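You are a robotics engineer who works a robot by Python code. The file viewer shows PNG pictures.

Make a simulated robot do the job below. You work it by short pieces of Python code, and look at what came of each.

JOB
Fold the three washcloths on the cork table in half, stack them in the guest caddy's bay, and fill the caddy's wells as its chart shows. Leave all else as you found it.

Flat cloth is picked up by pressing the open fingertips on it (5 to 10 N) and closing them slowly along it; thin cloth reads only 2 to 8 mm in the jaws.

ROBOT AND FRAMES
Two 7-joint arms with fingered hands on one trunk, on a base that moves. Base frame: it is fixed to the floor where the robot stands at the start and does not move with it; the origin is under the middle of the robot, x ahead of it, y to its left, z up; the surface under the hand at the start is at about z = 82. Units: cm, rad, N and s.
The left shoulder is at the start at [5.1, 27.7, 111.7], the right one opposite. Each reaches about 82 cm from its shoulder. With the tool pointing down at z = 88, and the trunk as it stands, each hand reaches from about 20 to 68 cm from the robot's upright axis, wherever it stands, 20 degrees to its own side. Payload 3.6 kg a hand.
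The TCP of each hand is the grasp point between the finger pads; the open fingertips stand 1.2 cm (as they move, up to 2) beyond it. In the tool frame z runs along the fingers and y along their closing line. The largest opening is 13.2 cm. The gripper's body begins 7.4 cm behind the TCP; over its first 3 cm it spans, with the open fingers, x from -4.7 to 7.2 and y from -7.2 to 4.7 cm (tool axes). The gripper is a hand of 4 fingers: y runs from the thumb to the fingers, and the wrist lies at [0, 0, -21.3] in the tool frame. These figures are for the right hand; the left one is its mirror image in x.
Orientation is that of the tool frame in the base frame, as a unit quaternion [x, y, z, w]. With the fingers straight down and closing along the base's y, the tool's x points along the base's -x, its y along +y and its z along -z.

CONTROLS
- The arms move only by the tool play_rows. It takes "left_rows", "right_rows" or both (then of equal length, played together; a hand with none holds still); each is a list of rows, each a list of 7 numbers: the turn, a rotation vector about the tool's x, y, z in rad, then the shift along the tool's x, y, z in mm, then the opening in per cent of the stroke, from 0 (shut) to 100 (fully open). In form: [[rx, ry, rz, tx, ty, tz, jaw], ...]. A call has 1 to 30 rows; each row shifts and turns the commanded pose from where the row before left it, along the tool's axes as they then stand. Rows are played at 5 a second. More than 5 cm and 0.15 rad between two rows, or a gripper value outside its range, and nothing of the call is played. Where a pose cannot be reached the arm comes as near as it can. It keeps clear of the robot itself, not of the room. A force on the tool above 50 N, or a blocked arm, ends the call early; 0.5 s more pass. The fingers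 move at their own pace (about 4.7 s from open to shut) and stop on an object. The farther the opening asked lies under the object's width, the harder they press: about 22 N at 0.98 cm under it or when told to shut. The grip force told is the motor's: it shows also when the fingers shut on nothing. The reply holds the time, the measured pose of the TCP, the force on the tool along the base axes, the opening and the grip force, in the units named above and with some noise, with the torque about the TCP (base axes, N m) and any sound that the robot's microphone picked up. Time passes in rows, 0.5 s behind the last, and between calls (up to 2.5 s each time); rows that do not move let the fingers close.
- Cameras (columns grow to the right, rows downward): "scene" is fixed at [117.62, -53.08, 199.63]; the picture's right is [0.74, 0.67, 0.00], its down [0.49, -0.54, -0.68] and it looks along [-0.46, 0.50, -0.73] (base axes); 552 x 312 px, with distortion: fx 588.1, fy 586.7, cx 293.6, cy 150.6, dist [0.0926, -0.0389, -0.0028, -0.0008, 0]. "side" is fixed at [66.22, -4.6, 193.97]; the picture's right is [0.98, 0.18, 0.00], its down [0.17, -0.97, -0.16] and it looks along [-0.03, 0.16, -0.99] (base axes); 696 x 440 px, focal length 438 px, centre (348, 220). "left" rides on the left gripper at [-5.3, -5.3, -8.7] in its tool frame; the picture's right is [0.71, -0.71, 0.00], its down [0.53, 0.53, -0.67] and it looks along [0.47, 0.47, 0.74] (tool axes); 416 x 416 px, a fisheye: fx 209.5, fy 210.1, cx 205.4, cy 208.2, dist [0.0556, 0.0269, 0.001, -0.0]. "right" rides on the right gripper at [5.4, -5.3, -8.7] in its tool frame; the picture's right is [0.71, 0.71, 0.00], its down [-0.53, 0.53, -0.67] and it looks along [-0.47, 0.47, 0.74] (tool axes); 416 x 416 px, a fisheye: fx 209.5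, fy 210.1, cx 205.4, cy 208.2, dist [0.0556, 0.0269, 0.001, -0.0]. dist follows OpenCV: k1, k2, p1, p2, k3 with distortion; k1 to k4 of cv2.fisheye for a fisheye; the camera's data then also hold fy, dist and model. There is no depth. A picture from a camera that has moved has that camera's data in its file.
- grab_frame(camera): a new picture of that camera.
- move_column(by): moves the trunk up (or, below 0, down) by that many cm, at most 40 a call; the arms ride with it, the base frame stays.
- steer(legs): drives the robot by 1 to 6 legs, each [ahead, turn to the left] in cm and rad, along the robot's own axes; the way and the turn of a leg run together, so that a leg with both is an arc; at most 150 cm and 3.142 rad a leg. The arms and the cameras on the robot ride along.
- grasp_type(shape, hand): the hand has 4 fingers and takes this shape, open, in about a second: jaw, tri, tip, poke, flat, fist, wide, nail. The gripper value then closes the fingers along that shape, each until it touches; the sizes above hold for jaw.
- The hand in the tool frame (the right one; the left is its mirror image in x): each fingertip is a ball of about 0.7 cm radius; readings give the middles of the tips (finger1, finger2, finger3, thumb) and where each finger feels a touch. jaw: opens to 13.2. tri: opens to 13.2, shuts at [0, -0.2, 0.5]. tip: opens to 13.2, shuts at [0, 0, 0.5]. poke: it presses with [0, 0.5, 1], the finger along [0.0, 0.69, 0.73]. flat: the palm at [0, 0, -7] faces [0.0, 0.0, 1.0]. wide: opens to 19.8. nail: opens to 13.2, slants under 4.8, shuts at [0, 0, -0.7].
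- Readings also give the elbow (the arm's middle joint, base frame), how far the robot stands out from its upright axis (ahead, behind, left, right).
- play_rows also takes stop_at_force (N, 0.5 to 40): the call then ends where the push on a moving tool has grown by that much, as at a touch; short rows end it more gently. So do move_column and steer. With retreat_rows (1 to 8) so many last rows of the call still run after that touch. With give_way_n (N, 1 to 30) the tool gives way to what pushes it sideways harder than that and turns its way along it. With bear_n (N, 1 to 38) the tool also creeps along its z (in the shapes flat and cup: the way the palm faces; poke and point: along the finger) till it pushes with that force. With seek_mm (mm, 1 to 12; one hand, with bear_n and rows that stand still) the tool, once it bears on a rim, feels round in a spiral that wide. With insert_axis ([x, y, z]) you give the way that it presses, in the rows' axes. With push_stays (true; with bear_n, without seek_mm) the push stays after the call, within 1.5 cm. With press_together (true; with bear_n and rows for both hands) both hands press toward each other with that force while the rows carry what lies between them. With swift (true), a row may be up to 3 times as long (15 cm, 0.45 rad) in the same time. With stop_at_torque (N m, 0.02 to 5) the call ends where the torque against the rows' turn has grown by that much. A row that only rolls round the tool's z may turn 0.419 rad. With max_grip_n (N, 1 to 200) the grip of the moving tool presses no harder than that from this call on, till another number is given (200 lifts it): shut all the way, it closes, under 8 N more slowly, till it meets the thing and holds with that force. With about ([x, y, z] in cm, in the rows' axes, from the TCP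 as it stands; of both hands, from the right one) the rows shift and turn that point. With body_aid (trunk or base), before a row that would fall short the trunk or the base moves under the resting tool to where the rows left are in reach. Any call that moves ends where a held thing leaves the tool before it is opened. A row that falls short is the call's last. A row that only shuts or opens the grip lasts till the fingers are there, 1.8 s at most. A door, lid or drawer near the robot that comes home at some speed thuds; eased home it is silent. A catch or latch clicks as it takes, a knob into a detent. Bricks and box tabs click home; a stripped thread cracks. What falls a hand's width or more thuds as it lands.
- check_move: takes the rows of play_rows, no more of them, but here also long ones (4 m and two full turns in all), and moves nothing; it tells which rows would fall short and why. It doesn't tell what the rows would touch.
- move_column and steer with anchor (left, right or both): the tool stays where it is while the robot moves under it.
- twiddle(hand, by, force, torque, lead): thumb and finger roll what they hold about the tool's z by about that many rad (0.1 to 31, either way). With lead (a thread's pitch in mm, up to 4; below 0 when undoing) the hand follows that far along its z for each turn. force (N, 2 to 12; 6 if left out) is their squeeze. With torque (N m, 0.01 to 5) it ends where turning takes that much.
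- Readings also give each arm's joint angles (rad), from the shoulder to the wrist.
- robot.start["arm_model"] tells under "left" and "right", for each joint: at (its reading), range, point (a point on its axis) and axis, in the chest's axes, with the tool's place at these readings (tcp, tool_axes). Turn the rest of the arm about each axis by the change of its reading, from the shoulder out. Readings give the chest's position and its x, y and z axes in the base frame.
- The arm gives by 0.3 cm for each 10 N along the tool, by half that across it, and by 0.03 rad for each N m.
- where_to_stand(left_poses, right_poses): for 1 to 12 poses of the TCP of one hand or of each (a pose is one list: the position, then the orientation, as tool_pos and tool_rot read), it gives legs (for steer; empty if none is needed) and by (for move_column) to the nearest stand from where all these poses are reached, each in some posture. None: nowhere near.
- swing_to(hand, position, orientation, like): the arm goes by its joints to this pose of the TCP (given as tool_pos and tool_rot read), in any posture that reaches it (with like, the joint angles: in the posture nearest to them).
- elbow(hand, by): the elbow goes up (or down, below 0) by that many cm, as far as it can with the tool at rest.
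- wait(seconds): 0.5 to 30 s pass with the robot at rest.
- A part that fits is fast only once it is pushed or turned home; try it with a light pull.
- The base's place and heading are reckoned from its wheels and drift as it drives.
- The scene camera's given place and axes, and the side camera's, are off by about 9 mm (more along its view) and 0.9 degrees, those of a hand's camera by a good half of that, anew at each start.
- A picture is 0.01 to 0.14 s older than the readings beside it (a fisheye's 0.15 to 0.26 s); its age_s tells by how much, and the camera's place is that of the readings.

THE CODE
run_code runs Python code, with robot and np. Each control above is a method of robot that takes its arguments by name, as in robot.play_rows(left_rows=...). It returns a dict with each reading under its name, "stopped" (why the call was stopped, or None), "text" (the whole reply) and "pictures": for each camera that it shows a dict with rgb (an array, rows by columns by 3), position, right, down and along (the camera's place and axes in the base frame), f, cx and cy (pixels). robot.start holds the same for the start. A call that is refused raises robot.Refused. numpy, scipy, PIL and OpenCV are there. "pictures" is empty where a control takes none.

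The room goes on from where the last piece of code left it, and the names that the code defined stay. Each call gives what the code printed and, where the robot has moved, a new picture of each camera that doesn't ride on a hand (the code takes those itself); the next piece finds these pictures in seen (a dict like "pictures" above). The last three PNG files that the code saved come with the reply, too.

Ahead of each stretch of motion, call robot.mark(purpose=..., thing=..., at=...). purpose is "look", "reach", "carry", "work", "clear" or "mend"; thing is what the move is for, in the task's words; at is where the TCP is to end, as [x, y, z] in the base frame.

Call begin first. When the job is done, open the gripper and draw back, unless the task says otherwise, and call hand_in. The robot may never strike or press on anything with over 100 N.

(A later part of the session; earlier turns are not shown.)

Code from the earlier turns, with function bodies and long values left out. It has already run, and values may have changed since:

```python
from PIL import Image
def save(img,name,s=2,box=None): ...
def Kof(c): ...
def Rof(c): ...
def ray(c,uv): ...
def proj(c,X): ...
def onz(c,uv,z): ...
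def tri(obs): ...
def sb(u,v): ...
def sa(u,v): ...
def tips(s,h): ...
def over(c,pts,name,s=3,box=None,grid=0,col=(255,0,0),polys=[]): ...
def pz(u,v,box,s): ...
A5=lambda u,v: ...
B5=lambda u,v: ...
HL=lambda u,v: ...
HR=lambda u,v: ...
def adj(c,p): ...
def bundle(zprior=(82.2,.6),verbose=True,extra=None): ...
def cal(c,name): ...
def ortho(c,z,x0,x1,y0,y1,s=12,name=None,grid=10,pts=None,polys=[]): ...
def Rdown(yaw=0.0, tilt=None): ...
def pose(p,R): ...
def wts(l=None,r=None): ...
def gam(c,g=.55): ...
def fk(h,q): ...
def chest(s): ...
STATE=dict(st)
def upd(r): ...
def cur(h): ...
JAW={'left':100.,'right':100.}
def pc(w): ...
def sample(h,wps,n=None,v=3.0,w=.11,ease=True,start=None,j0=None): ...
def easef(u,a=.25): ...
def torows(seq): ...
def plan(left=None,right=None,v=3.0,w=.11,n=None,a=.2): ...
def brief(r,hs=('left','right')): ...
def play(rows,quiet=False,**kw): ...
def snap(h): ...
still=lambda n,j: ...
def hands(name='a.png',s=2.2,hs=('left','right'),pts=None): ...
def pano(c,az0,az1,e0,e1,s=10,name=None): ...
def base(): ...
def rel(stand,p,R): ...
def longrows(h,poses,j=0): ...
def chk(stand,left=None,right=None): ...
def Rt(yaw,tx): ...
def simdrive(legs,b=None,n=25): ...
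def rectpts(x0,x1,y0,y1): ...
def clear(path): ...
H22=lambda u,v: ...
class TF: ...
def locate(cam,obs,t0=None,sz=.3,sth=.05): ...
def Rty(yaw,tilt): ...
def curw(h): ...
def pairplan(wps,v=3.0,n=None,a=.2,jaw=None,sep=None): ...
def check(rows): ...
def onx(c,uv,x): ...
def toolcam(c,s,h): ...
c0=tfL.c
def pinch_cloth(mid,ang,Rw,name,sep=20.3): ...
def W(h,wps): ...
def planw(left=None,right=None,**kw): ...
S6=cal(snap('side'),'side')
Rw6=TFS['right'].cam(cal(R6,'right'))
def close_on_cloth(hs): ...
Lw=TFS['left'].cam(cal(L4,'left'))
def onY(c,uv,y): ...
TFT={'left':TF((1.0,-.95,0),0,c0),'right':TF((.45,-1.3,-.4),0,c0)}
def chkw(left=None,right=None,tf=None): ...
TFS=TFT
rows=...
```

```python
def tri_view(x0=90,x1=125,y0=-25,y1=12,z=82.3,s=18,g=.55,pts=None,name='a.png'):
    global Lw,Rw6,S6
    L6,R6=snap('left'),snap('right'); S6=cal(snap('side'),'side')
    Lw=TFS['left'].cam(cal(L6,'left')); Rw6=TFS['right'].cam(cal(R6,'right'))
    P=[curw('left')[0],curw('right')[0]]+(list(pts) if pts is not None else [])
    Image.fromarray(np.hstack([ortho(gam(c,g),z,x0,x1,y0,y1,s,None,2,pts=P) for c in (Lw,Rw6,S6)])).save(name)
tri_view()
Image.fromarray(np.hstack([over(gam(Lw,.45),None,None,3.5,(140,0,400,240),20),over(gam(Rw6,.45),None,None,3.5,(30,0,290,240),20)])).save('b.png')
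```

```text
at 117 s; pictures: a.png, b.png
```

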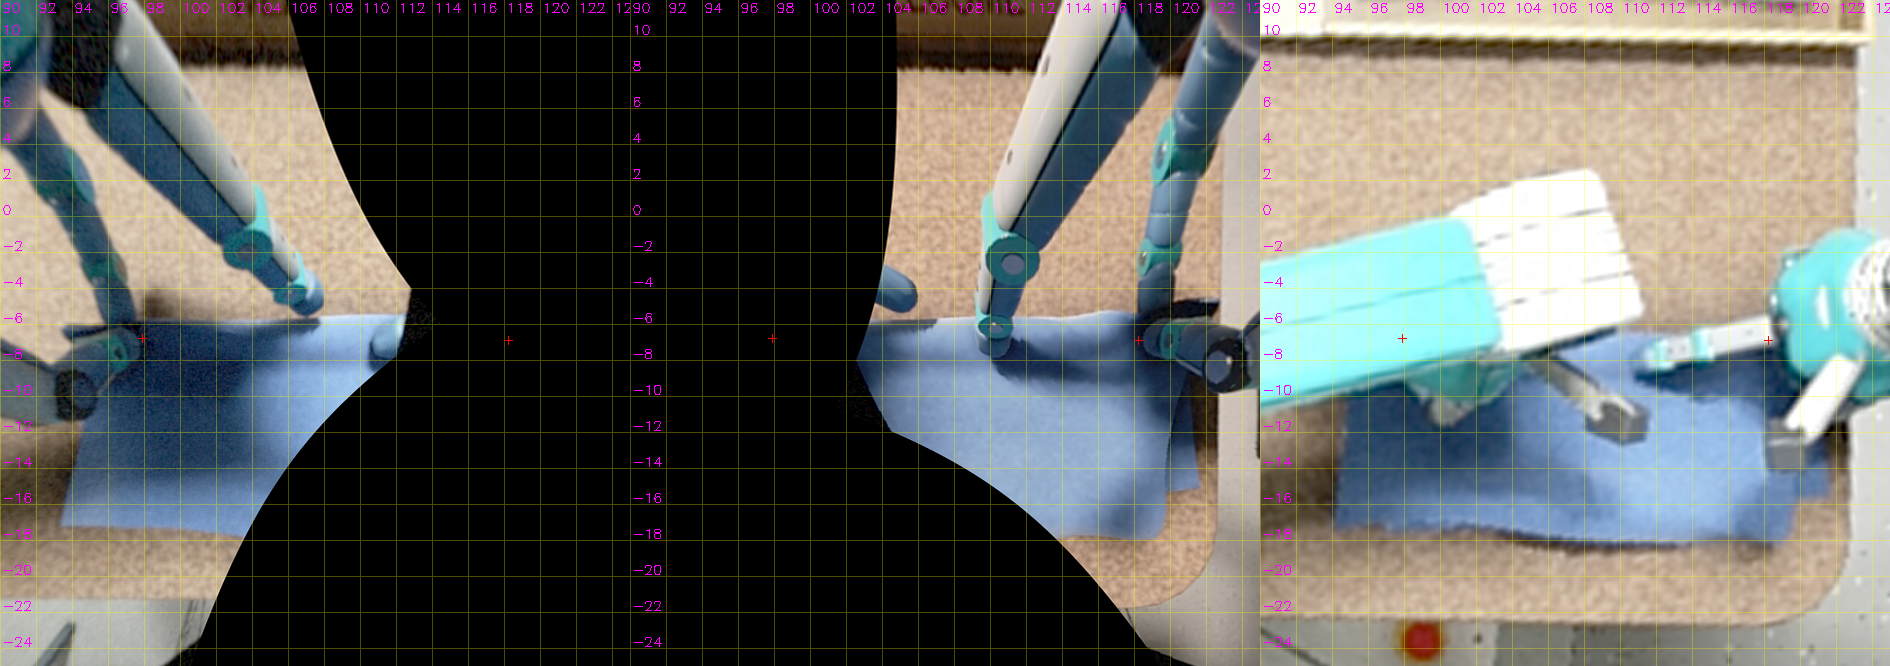

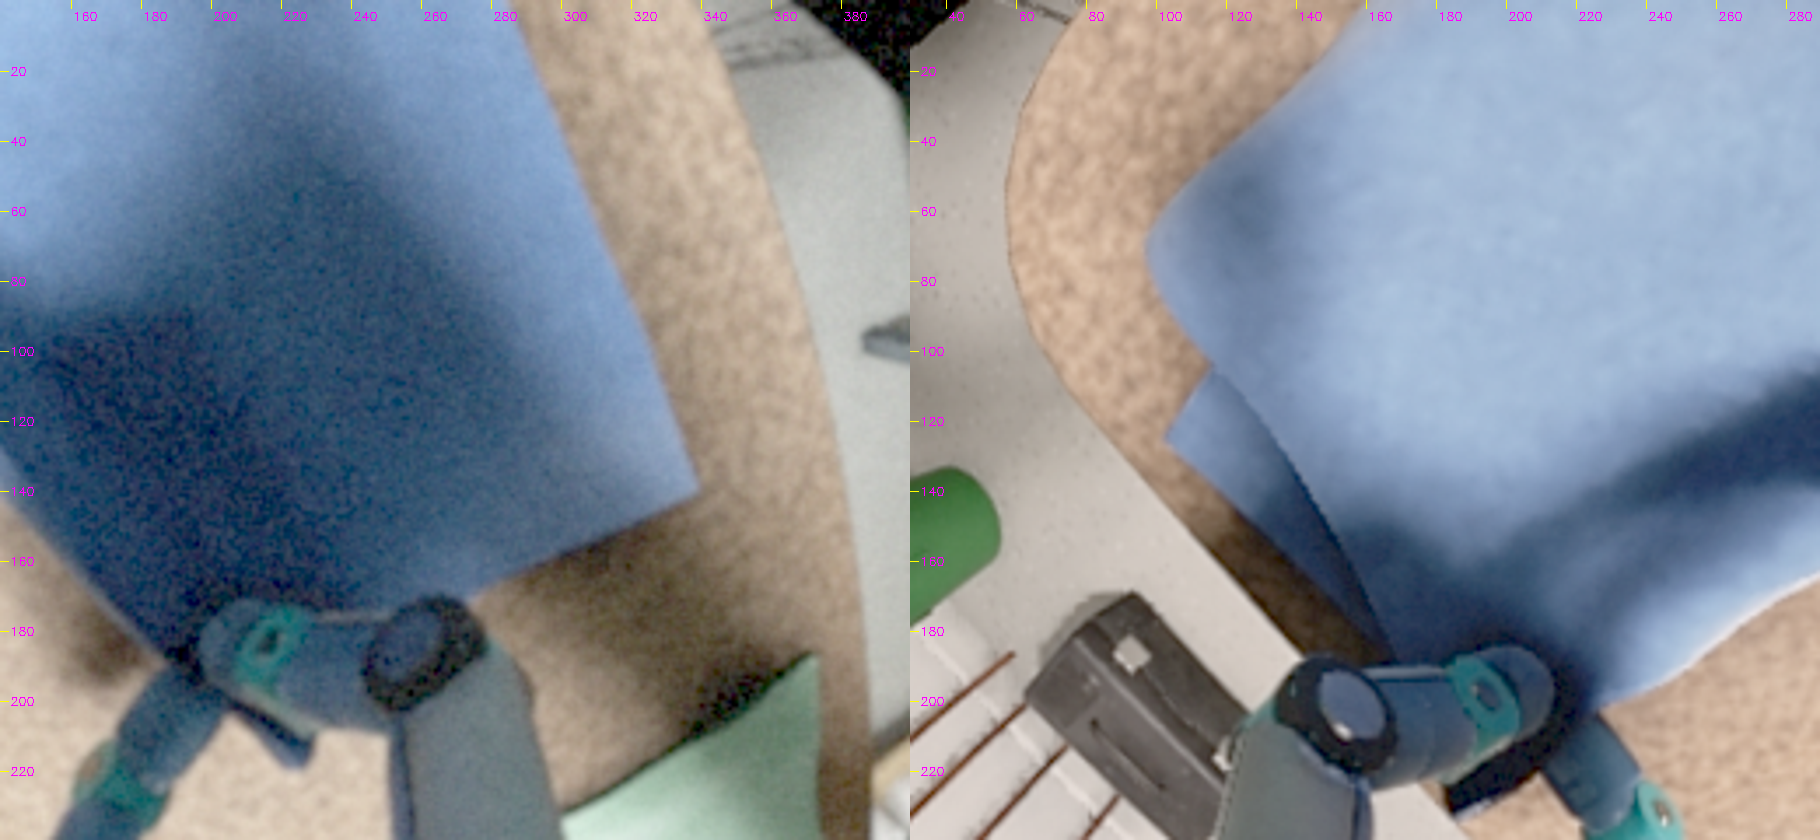

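```python
rows=pairplan([((108.2,-2.3,84.9),0,Rty(7,-10))],n=7,a=.3)
r=play(rows)
tri_view(); hands('b.png');
```

```text
t 118.8 stopped: None
  left pos [97.07, -1.38, 84.93] rot [-0.062, 0.994, -0.088, 0.005] F [0.0, -0.4, 0.3] w 1.4 gf 22.0 elb [71.52, -12.01, 108.41]
  right pos [118.0, -0.97, 85.32] rot [-0.061, 0.994, -0.087, 0.005] F [0.3, -0.5, -0.7] w 1.44 gf 22.5 elb [140.91, -14.32, 109.48]
  + left joints allow a turn about the tool's z of [1.047, -4.887]
  + right joints allow a turn about the tool's z of [2.094, -3.84]
at 119 s; pictures: scene, side, a.png, b.png
```

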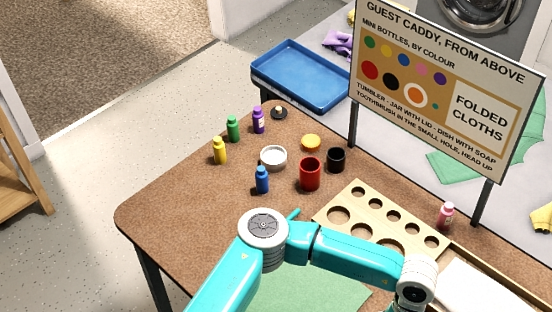

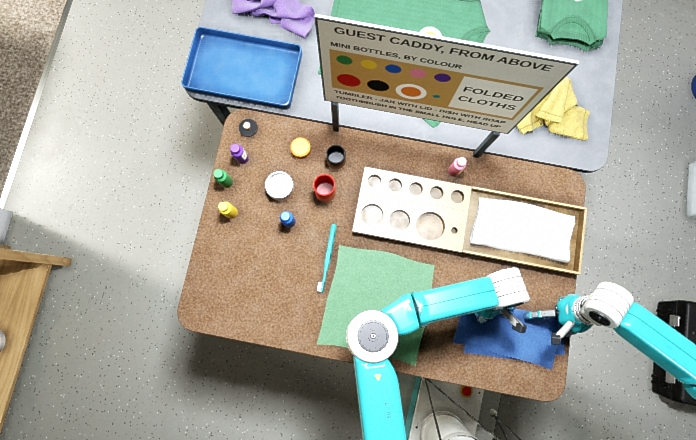

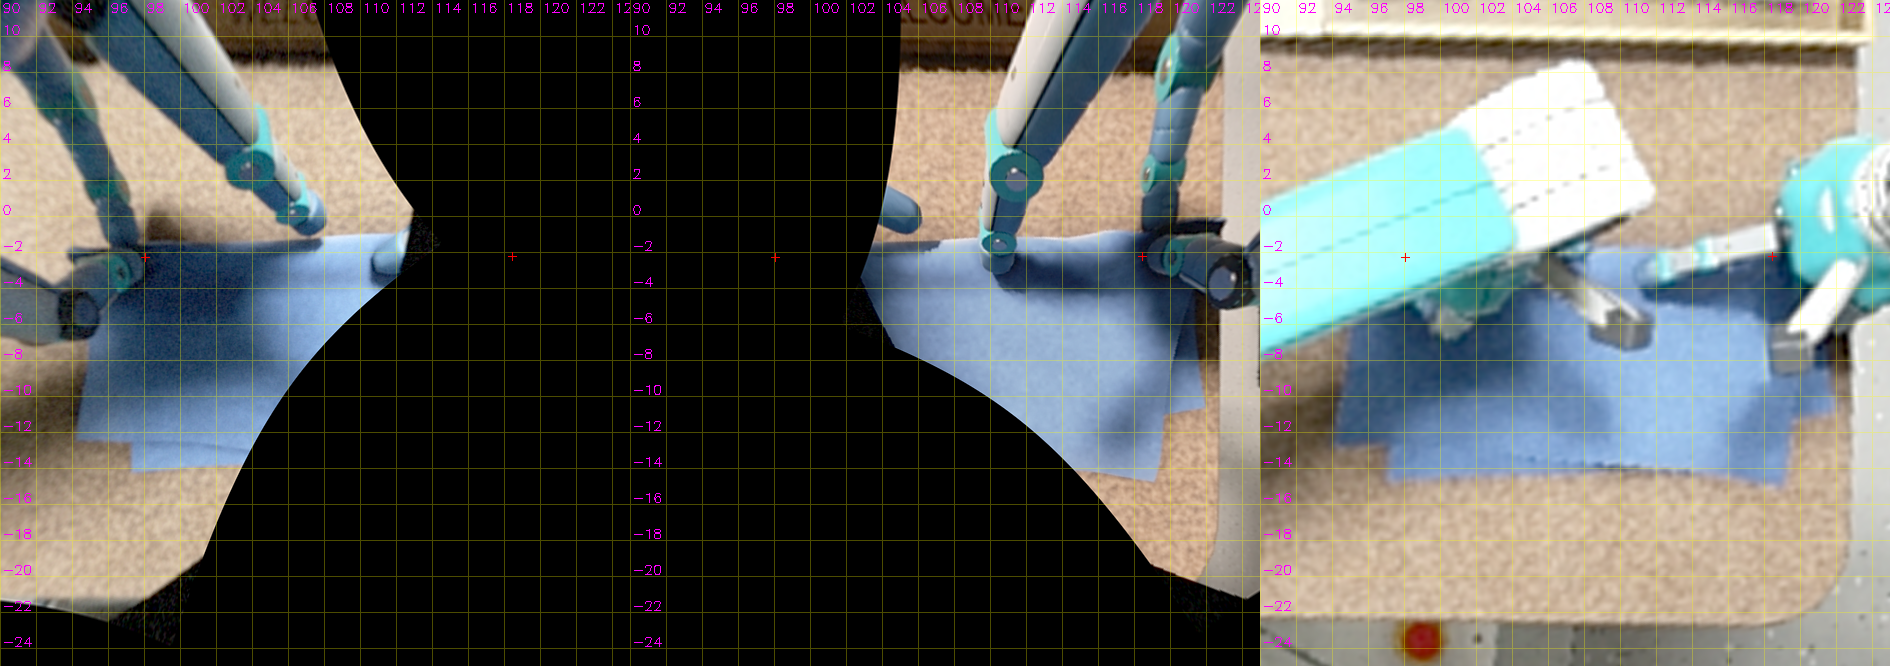

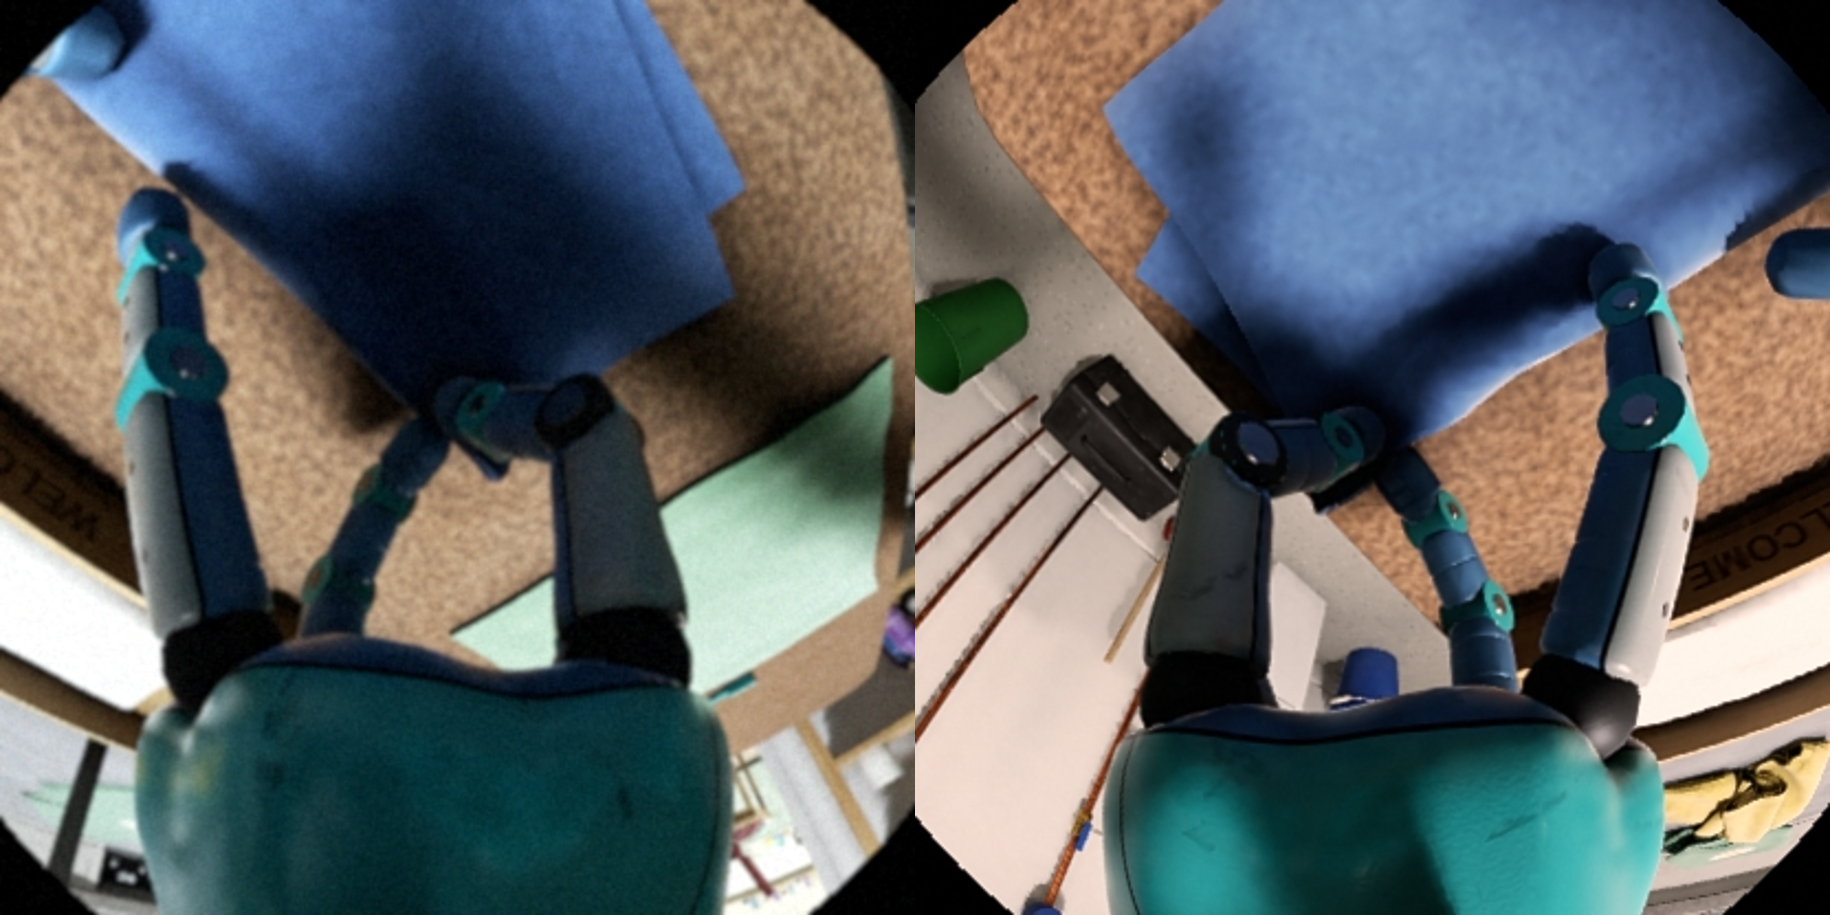

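```python
robot.mark(purpose='mend',thing='blue washcloth: take its top layer to open it',at=list(TFS['left'].o((95.6,-9.3,83.4))))
rows=pairplan([((108.2,-2.0,85.1),0,Rty(7,-10),pc(2.6)),((108.2,-1.8,87.8),0,Rty(7,-8),pc(3.4))],n=7,a=.15)
r=play(rows,quiet=True); print(r['stopped'])
rows=planw(left=[((95.6,-9.3,88.5),Rty(0,0))],right=[((115.9,-13.2,88.5),Rty(90,0))])
if check(rows): r=play(rows)
```

```text
None
['every row is in reach']
t 124.4 stopped: None
  left pos [94.61, -8.32, 88.46] rot [0.001, 1.0, 0.0, 0.0] F [-0.1, 0.1, 0.2] w 3.39 gf 0.0 elb [66.31, -14.32, 111.42]
  right pos [115.38, -11.89, 88.87] rot [-0.705, 0.709, -0.002, -0.001] F [0.2, -0.1, -0.1] w 3.39 gf 0.0 elb [144.11, -14.68, 111.71]
  + left joints allow a turn about the tool's z of [1.222, -4.712]
  + right joints allow a turn about the tool's z of [2.967, -2.967]
at 124 s; pictures: scene, side
```

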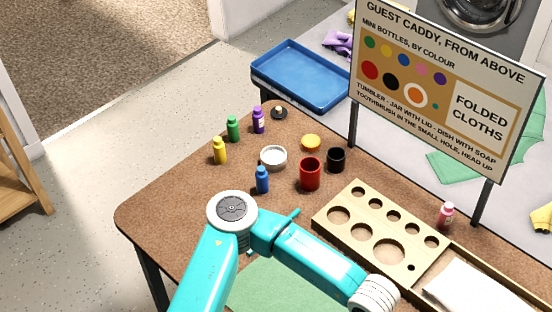

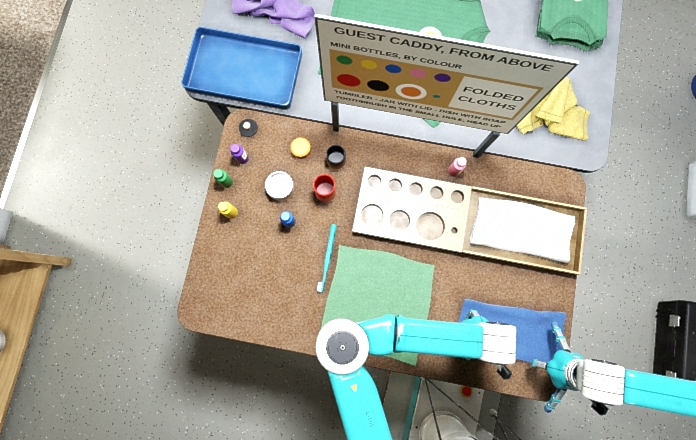

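```python
def tipsw(h): return TFS[h].w(tips(STATE,h))
tri_view(y0=-22,y1=4,pts=np.vstack([tipsw('left')[[1,3]],tipsw('right')[[1,3]]])); hands('b.png');
```

```text
at 124 s; pictures: a.png, b.png
```

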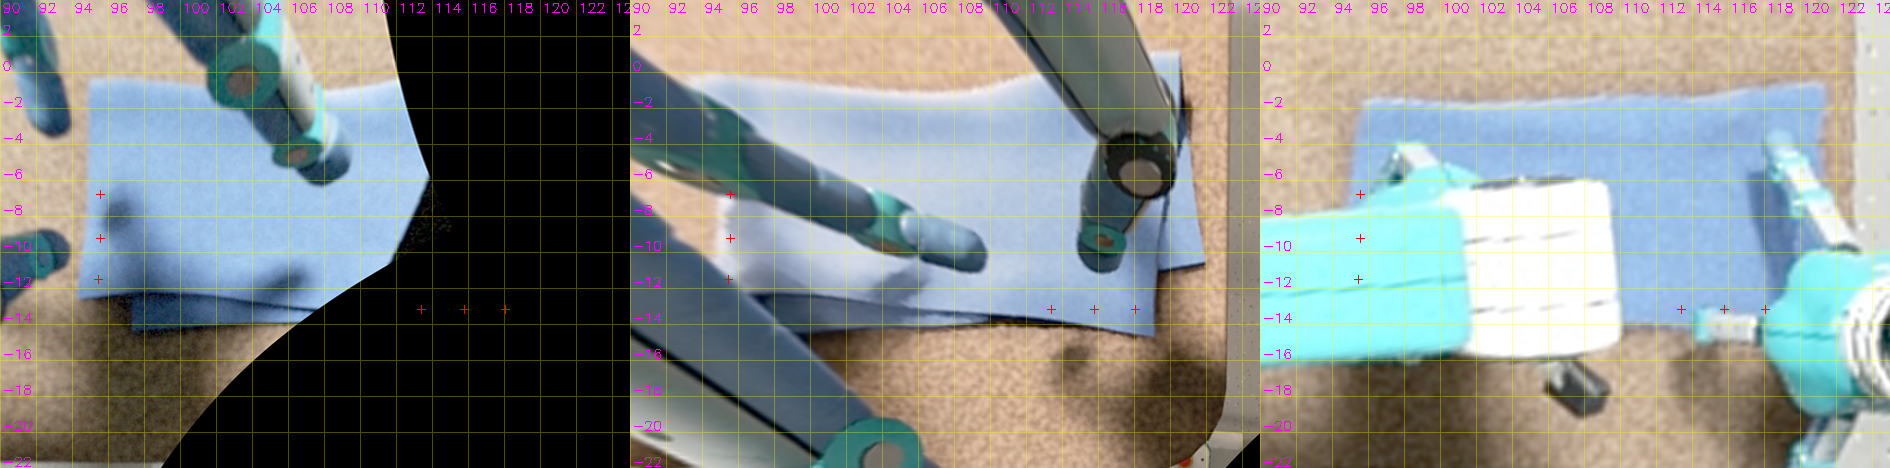

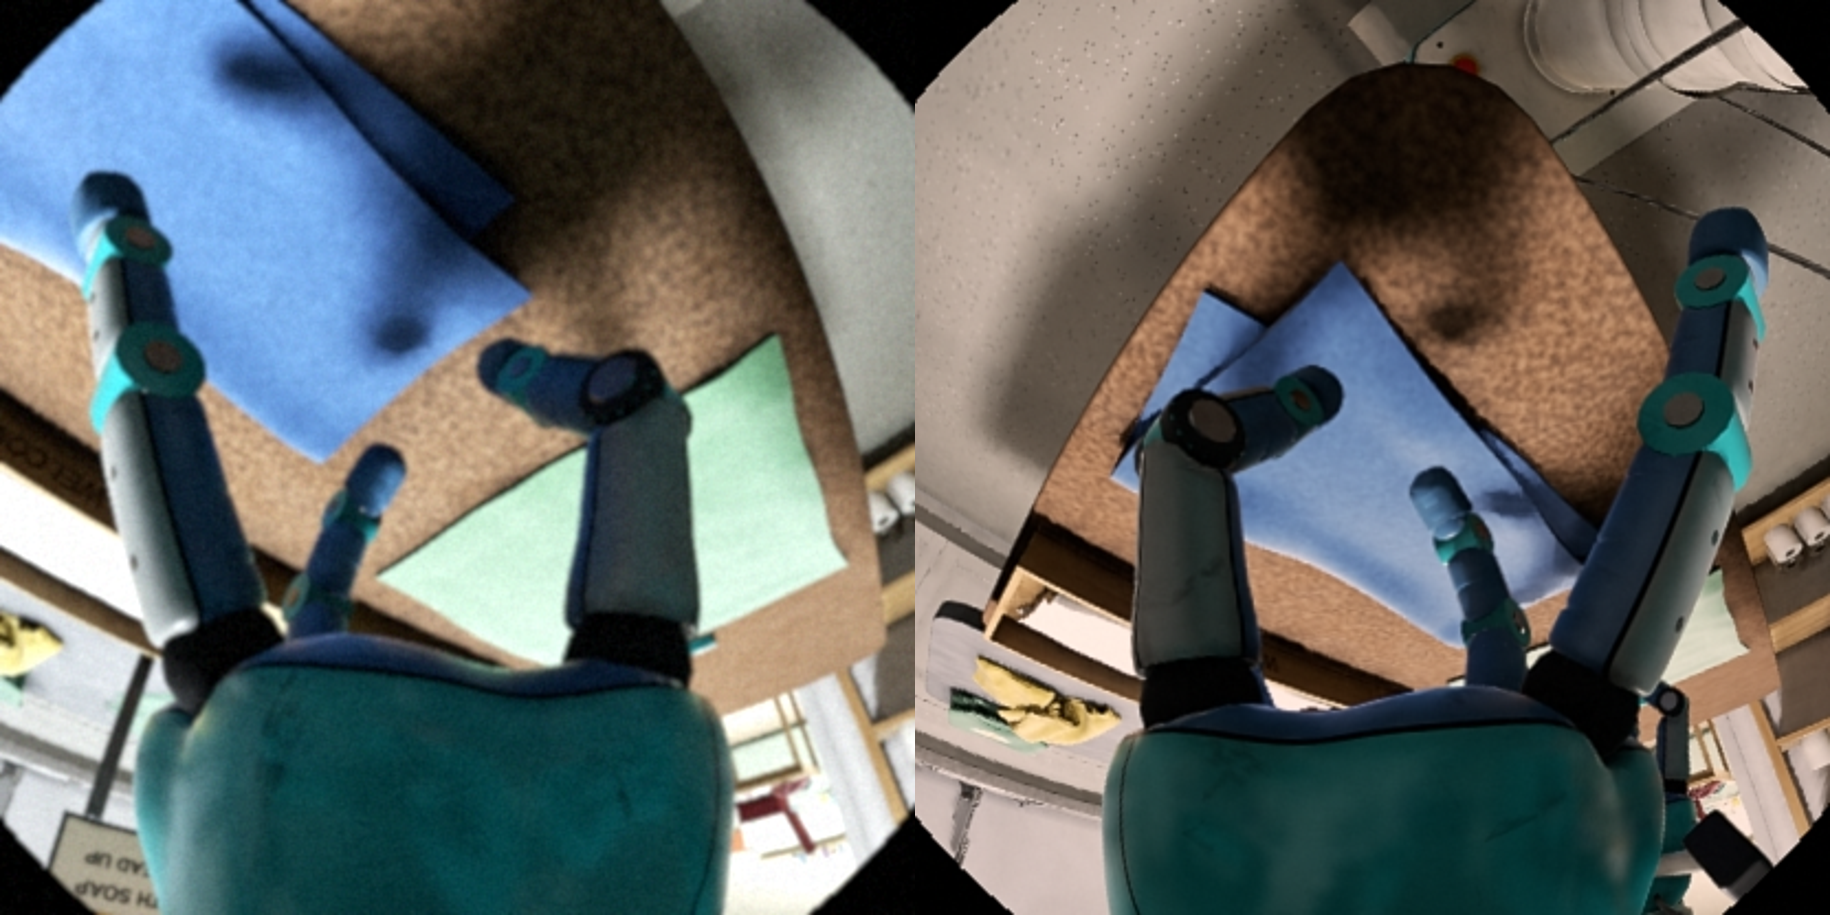

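```python
rows=planw(left=[((95.75,-9.3,84.0),Rty(-2,0),pc(3.4))],right=[((116.05,-13.1,84.0),Rty(90,0),pc(3.4))],n=6,a=.3)
r=play(rows,quiet=True)
r=play({'left_rows':still(6,pc(3.4)),'right_rows':still(6,pc(3.4))},bear_n=7)
r=close_on_cloth(['left','right'])
tri_view(y0=-22,y1=4); hands('b.png');
```

```text
t 127.8 stopped: None
  left pos [94.76, -8.3, 83.4] rot [0.017, 1.0, 0.003, 0.003] F [0.5, 1.0, 5.8] w 3.39 gf 0.1 elb [66.5, -14.29, 108.49]
  right pos [115.5, -11.76, 83.92] rot [-0.707, 0.707, 0.004, -0.003] F [0.4, 0.1, 7.3] w 3.39 gf 0.2 elb [144.29, -14.9, 108.7]
  + left_mean force [0.07, 0.5, 3.35]
  + right_mean force [0.3, 0.1, 4.58]
  + left joints allow a turn about the tool's z of [1.222, -4.887]
  + right joints allow a turn about the tool's z of [3.142, -2.967]
t 132.3 stopped: None
  left pos [94.8, -8.48, 82.99] rot [0.017, 1.0, -0.001, 0.003] F [-0.4, -3.0, 8.0] w 1.47 gf 21.7 elb [66.49, -14.29, 108.19]
  right pos [115.69, -11.81, 83.54] rot [0.707, -0.707, -0.002, -0.001] F [3.1, 0.3, 7.6] w 0.77 gf 22.2 elb [144.3, -15.01, 108.5]
  + left_mean force [-0.44, -2.21, 6.92]
  + right_mean force [2.74, 0.26, 7.13]
  + left joints allow a turn about the tool's z of [1.222, -4.887]
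  + right joints allow a turn about the tool's z of [3.142, -2.967]
[[[-8.33, -0.06, 0.02], [-0.07, 0.61, 0.04], [7.51, -0.03, 0.37], [-0.09, -0.92, 0.13]], [[7.57, -0.02, 0.38], [0.01, -0.04, 0.02], [-8.42, -0.06, 0.02], [-0.04, -0.68, 0.34]]]
at 132 s; pictures: scene, side, a.png, b.png
```

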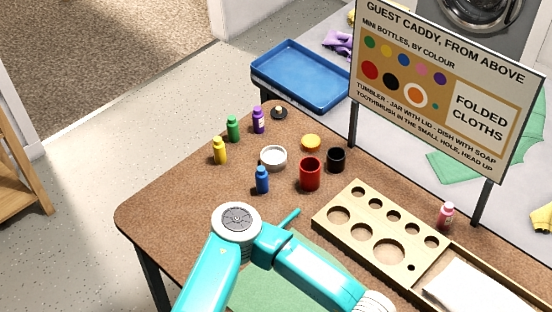

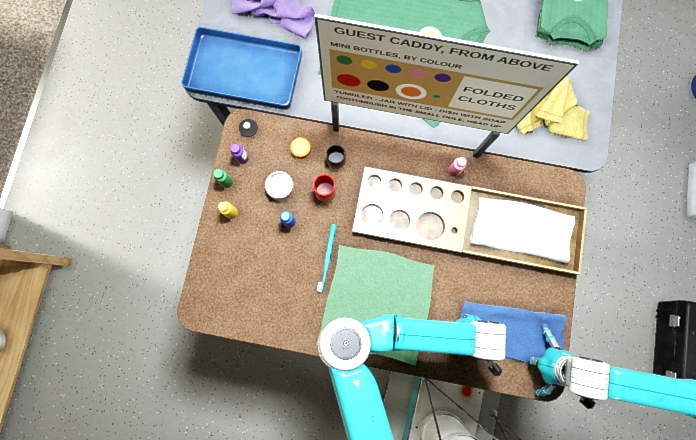

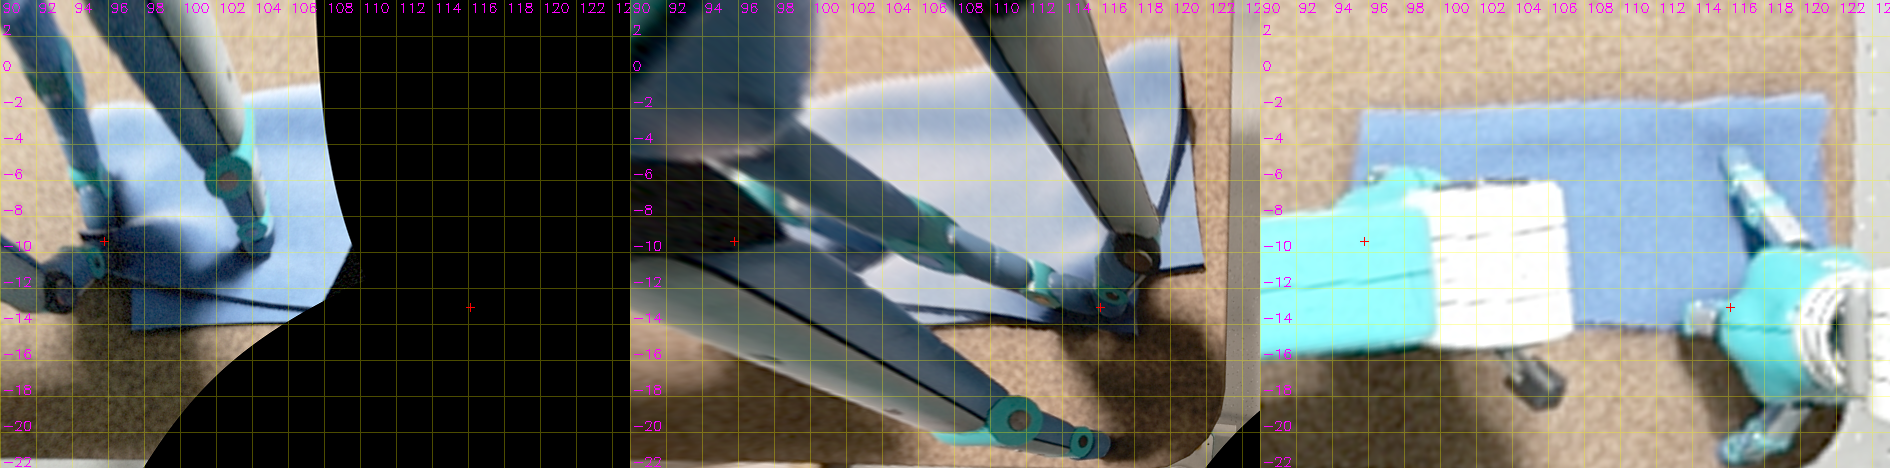

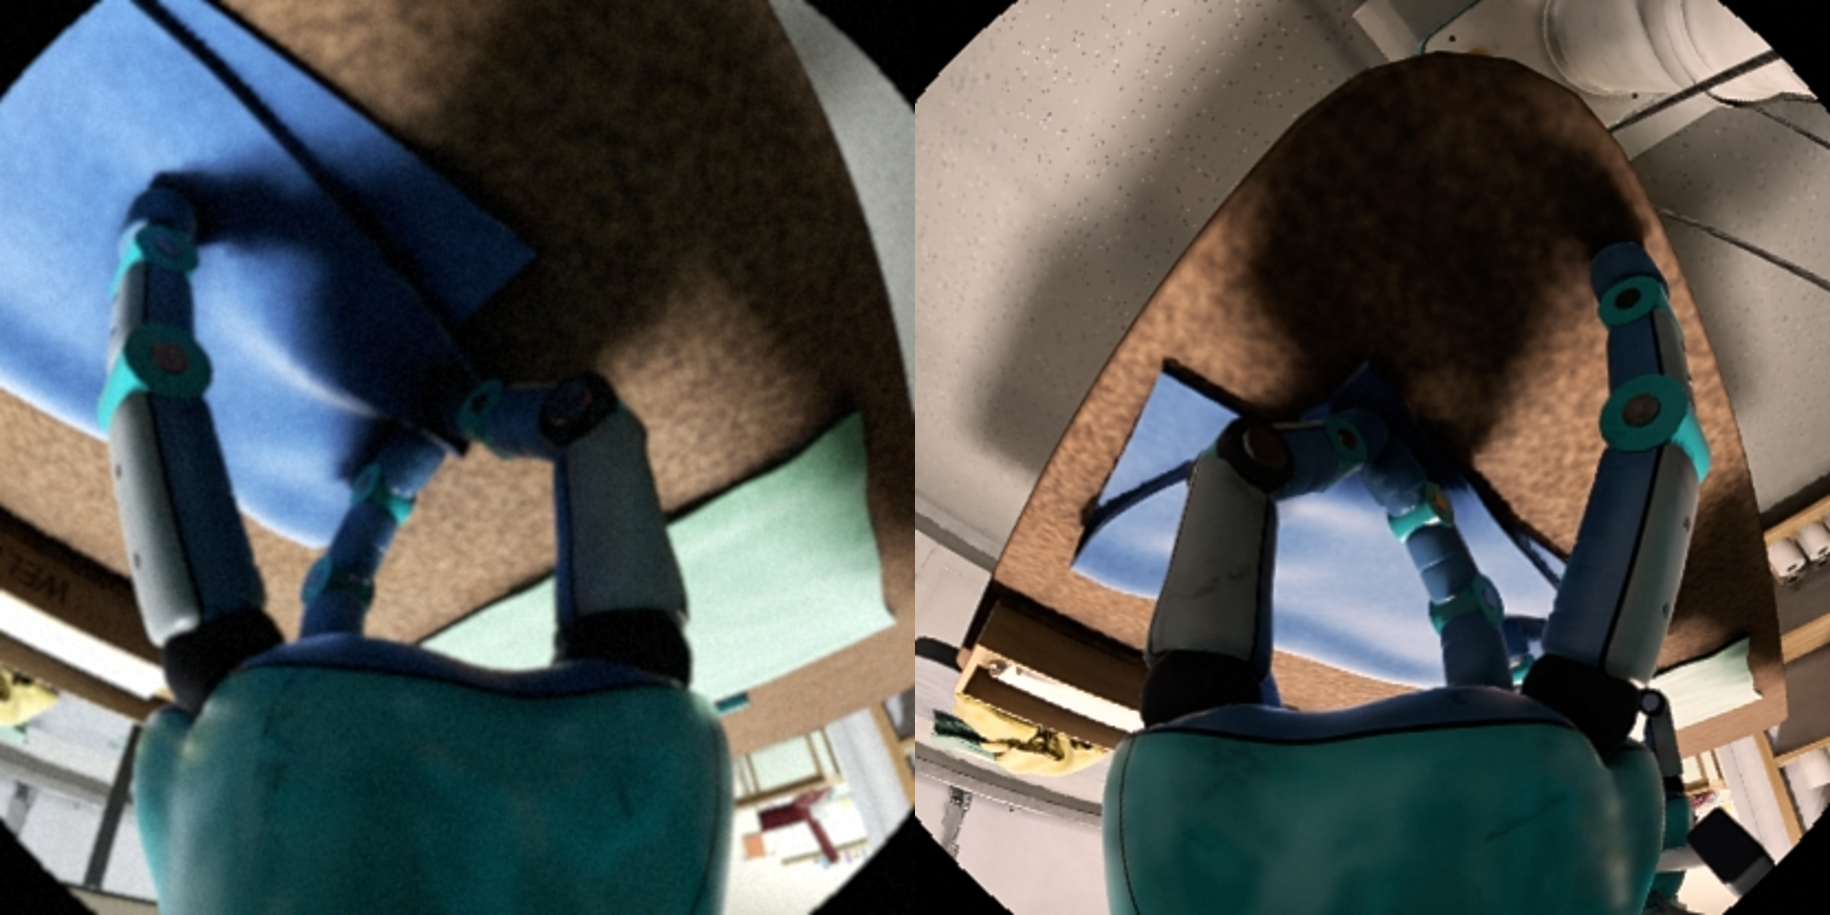

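```python
pl,Rl=curw('left'); pr,Rr=curw('right')
rows=planw(left=[(pl+[0,.8,4],Rl)],right=[(pr+[0,.8,4],Rr)],n=6,a=.3)
r=play(rows); print(r['right_fingertips'])
hands('b.png');
```

```text
t 133.6 stopped: stopped in row 4 (right hand): the held thing left the tool; the commanded pose is now the measured one
  left pos [94.75, -7.86, 85.18] rot [0.017, 1.0, -0.001, 0.002] F [0.1, 0.0, 0.0] w 1.44 gf 22.5 elb [66.6, -14.2, 109.48]
  right pos [115.57, -11.3, 85.78] rot [-0.707, 0.707, 0.001, -0.002] F [0.2, -0.4, -0.6] w 0.0 gf 3.5 elb [144.31, -14.89, 109.82]
  + left joints allow a turn about the tool's z of [1.222, -4.712]
  + right joints allow a turn about the tool's z of [2.967, -2.967]
  + stopped in row 4 (right hand) the held thing left the tool; the commanded pose is now the measured one
[[9.42, 0.02, -0.83], [0.02, 0.38, 0.45], [-9.18, -0.04, -0.51], [-0.02, -0.78, 0.62]]
at 134 s; pictures: scene, side, b.png
```

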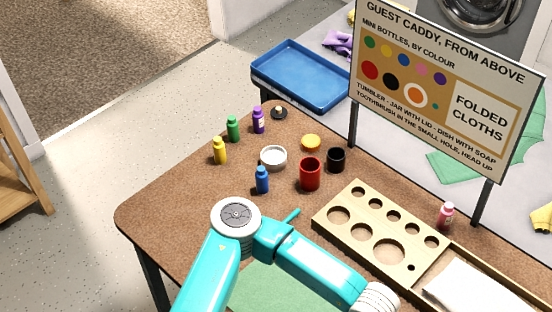

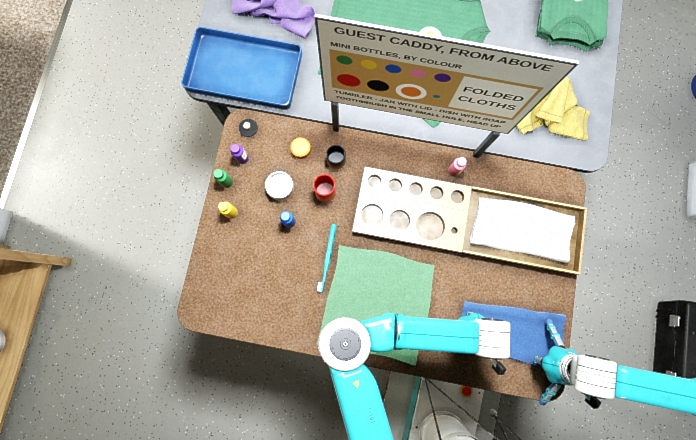

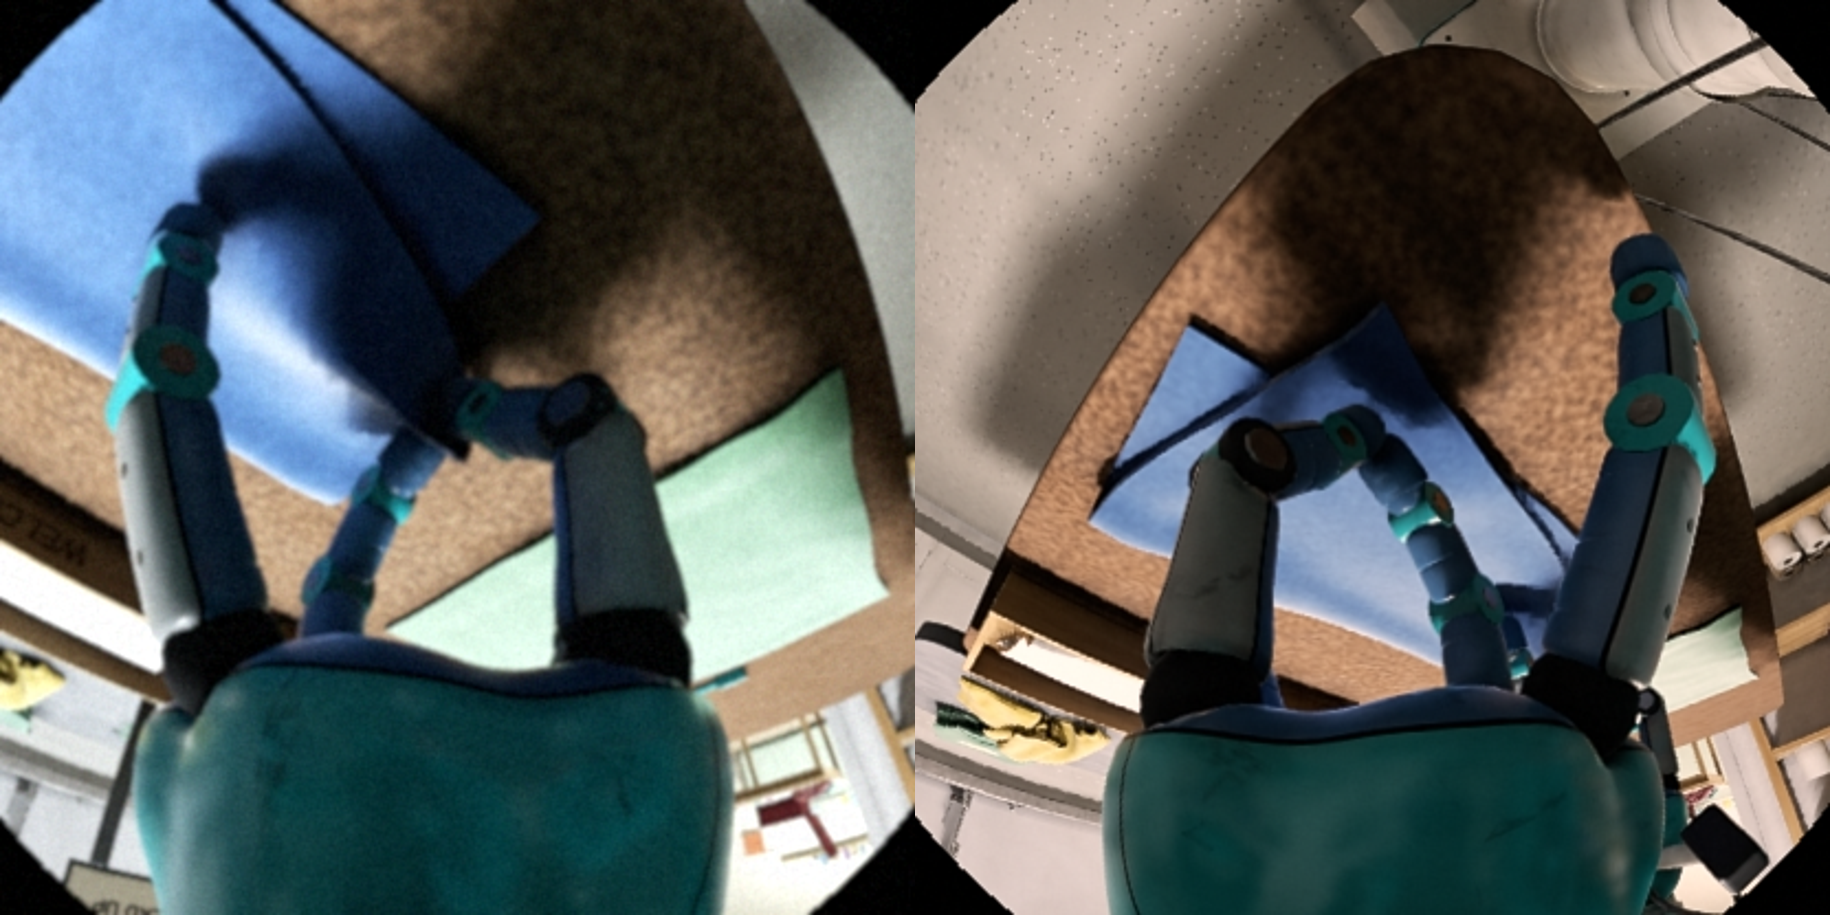

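```python
R6=snap('right'); Rw6=TFS['right'].cam(cal(R6,'right'))
ortho(gam(Rw6,.45),82.35,104,124,-20,0,45,'a.png',1,pts=[curw('right')[0]])
print(curw('left')[0],curw('right')[0])
```

```text
[95.75 -8.81 85.18] [116.02 -12.6   85.38]
at 134 s; pictures: a.png
```

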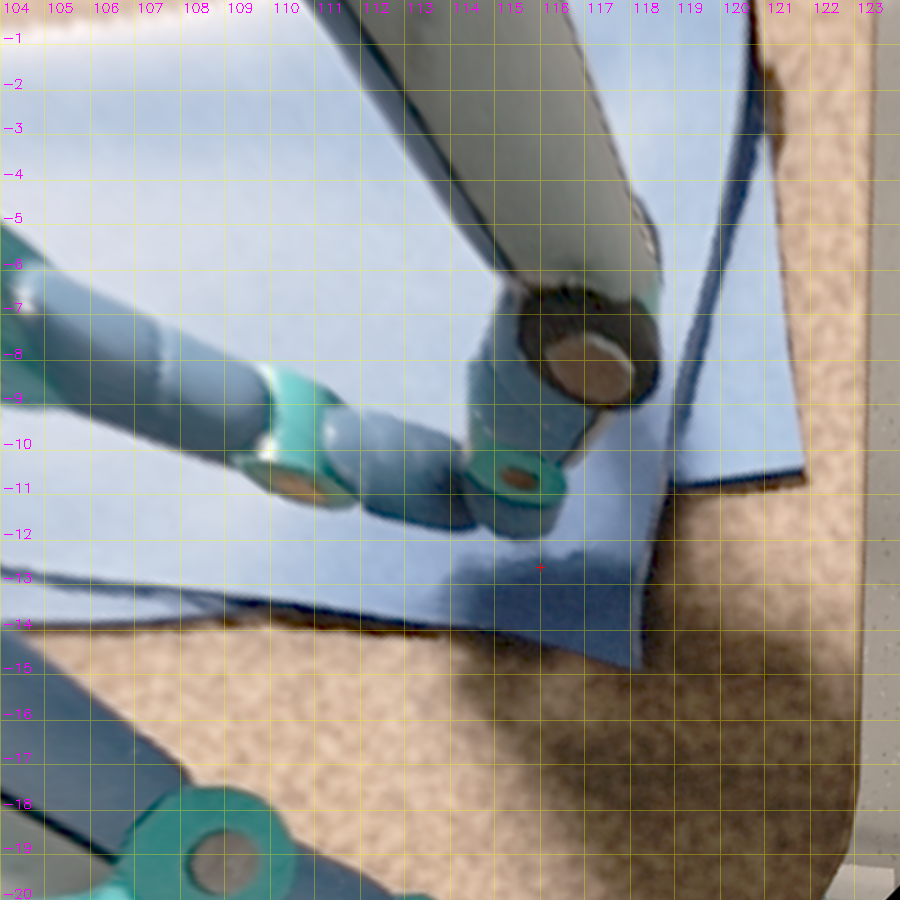

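```python
JAW['right']=0.
rows=planw(right=[((114.4,-13.15,85.2),Rty(87,0),pc(4.4))],n=9,a=.3)
r=play(rows,quiet=True)
rows=planw(right=[((114.4,-13.15,84.0),Rty(87,0),pc(4.4))],n=3,a=.3)
r=play(rows,quiet=True)
r=play({'right_rows':still(6,pc(4.4))},bear_n=8)
js=np.linspace(pc(4.4),0,13)[1:]
r=play({'right_rows':[[0,0,0,0,16/12,0,float(j)] for j in js]+still(4,0)},bear_n=8)
print(r['right_fingertips']); hands('b.png');
```

```text
t 138.3 stopped: None
  right pos [113.87, -11.81, 83.97] rot [-0.687, 0.727, 0.004, -0.002] F [-0.4, -1.0, 8.9] w 4.17 gf 0.0 elb [142.7, -14.7, 108.51]
  + left_mean force [0.17, -0.01, 0.0]
  + right_mean force [-0.43, -0.63, 5.34]
  + right joints allow a turn about the tool's z of [3.142, -2.967]
t 142.0 stopped: None
  right pos [112.6, -11.72, 83.62] rot [-0.685, 0.728, 0.0, 0.003] F [5.9, -1.8, 8.2] w 1.33 gf 21.7 elb [141.11, -14.51, 108.2]
  + left_mean force [0.22, 0.01, 0.08]
  + right_mean force [6.11, -1.79, 8.19]
  + right joints allow a turn about the tool's z of [3.142, -2.967]
[[7.56, 0.01, 0.36], [0.05, 0.5, 0.16], [-8.26, -0.02, 0.08], [0.0, -0.77, 0.36]]
at 142 s; pictures: scene, side, b.png
```

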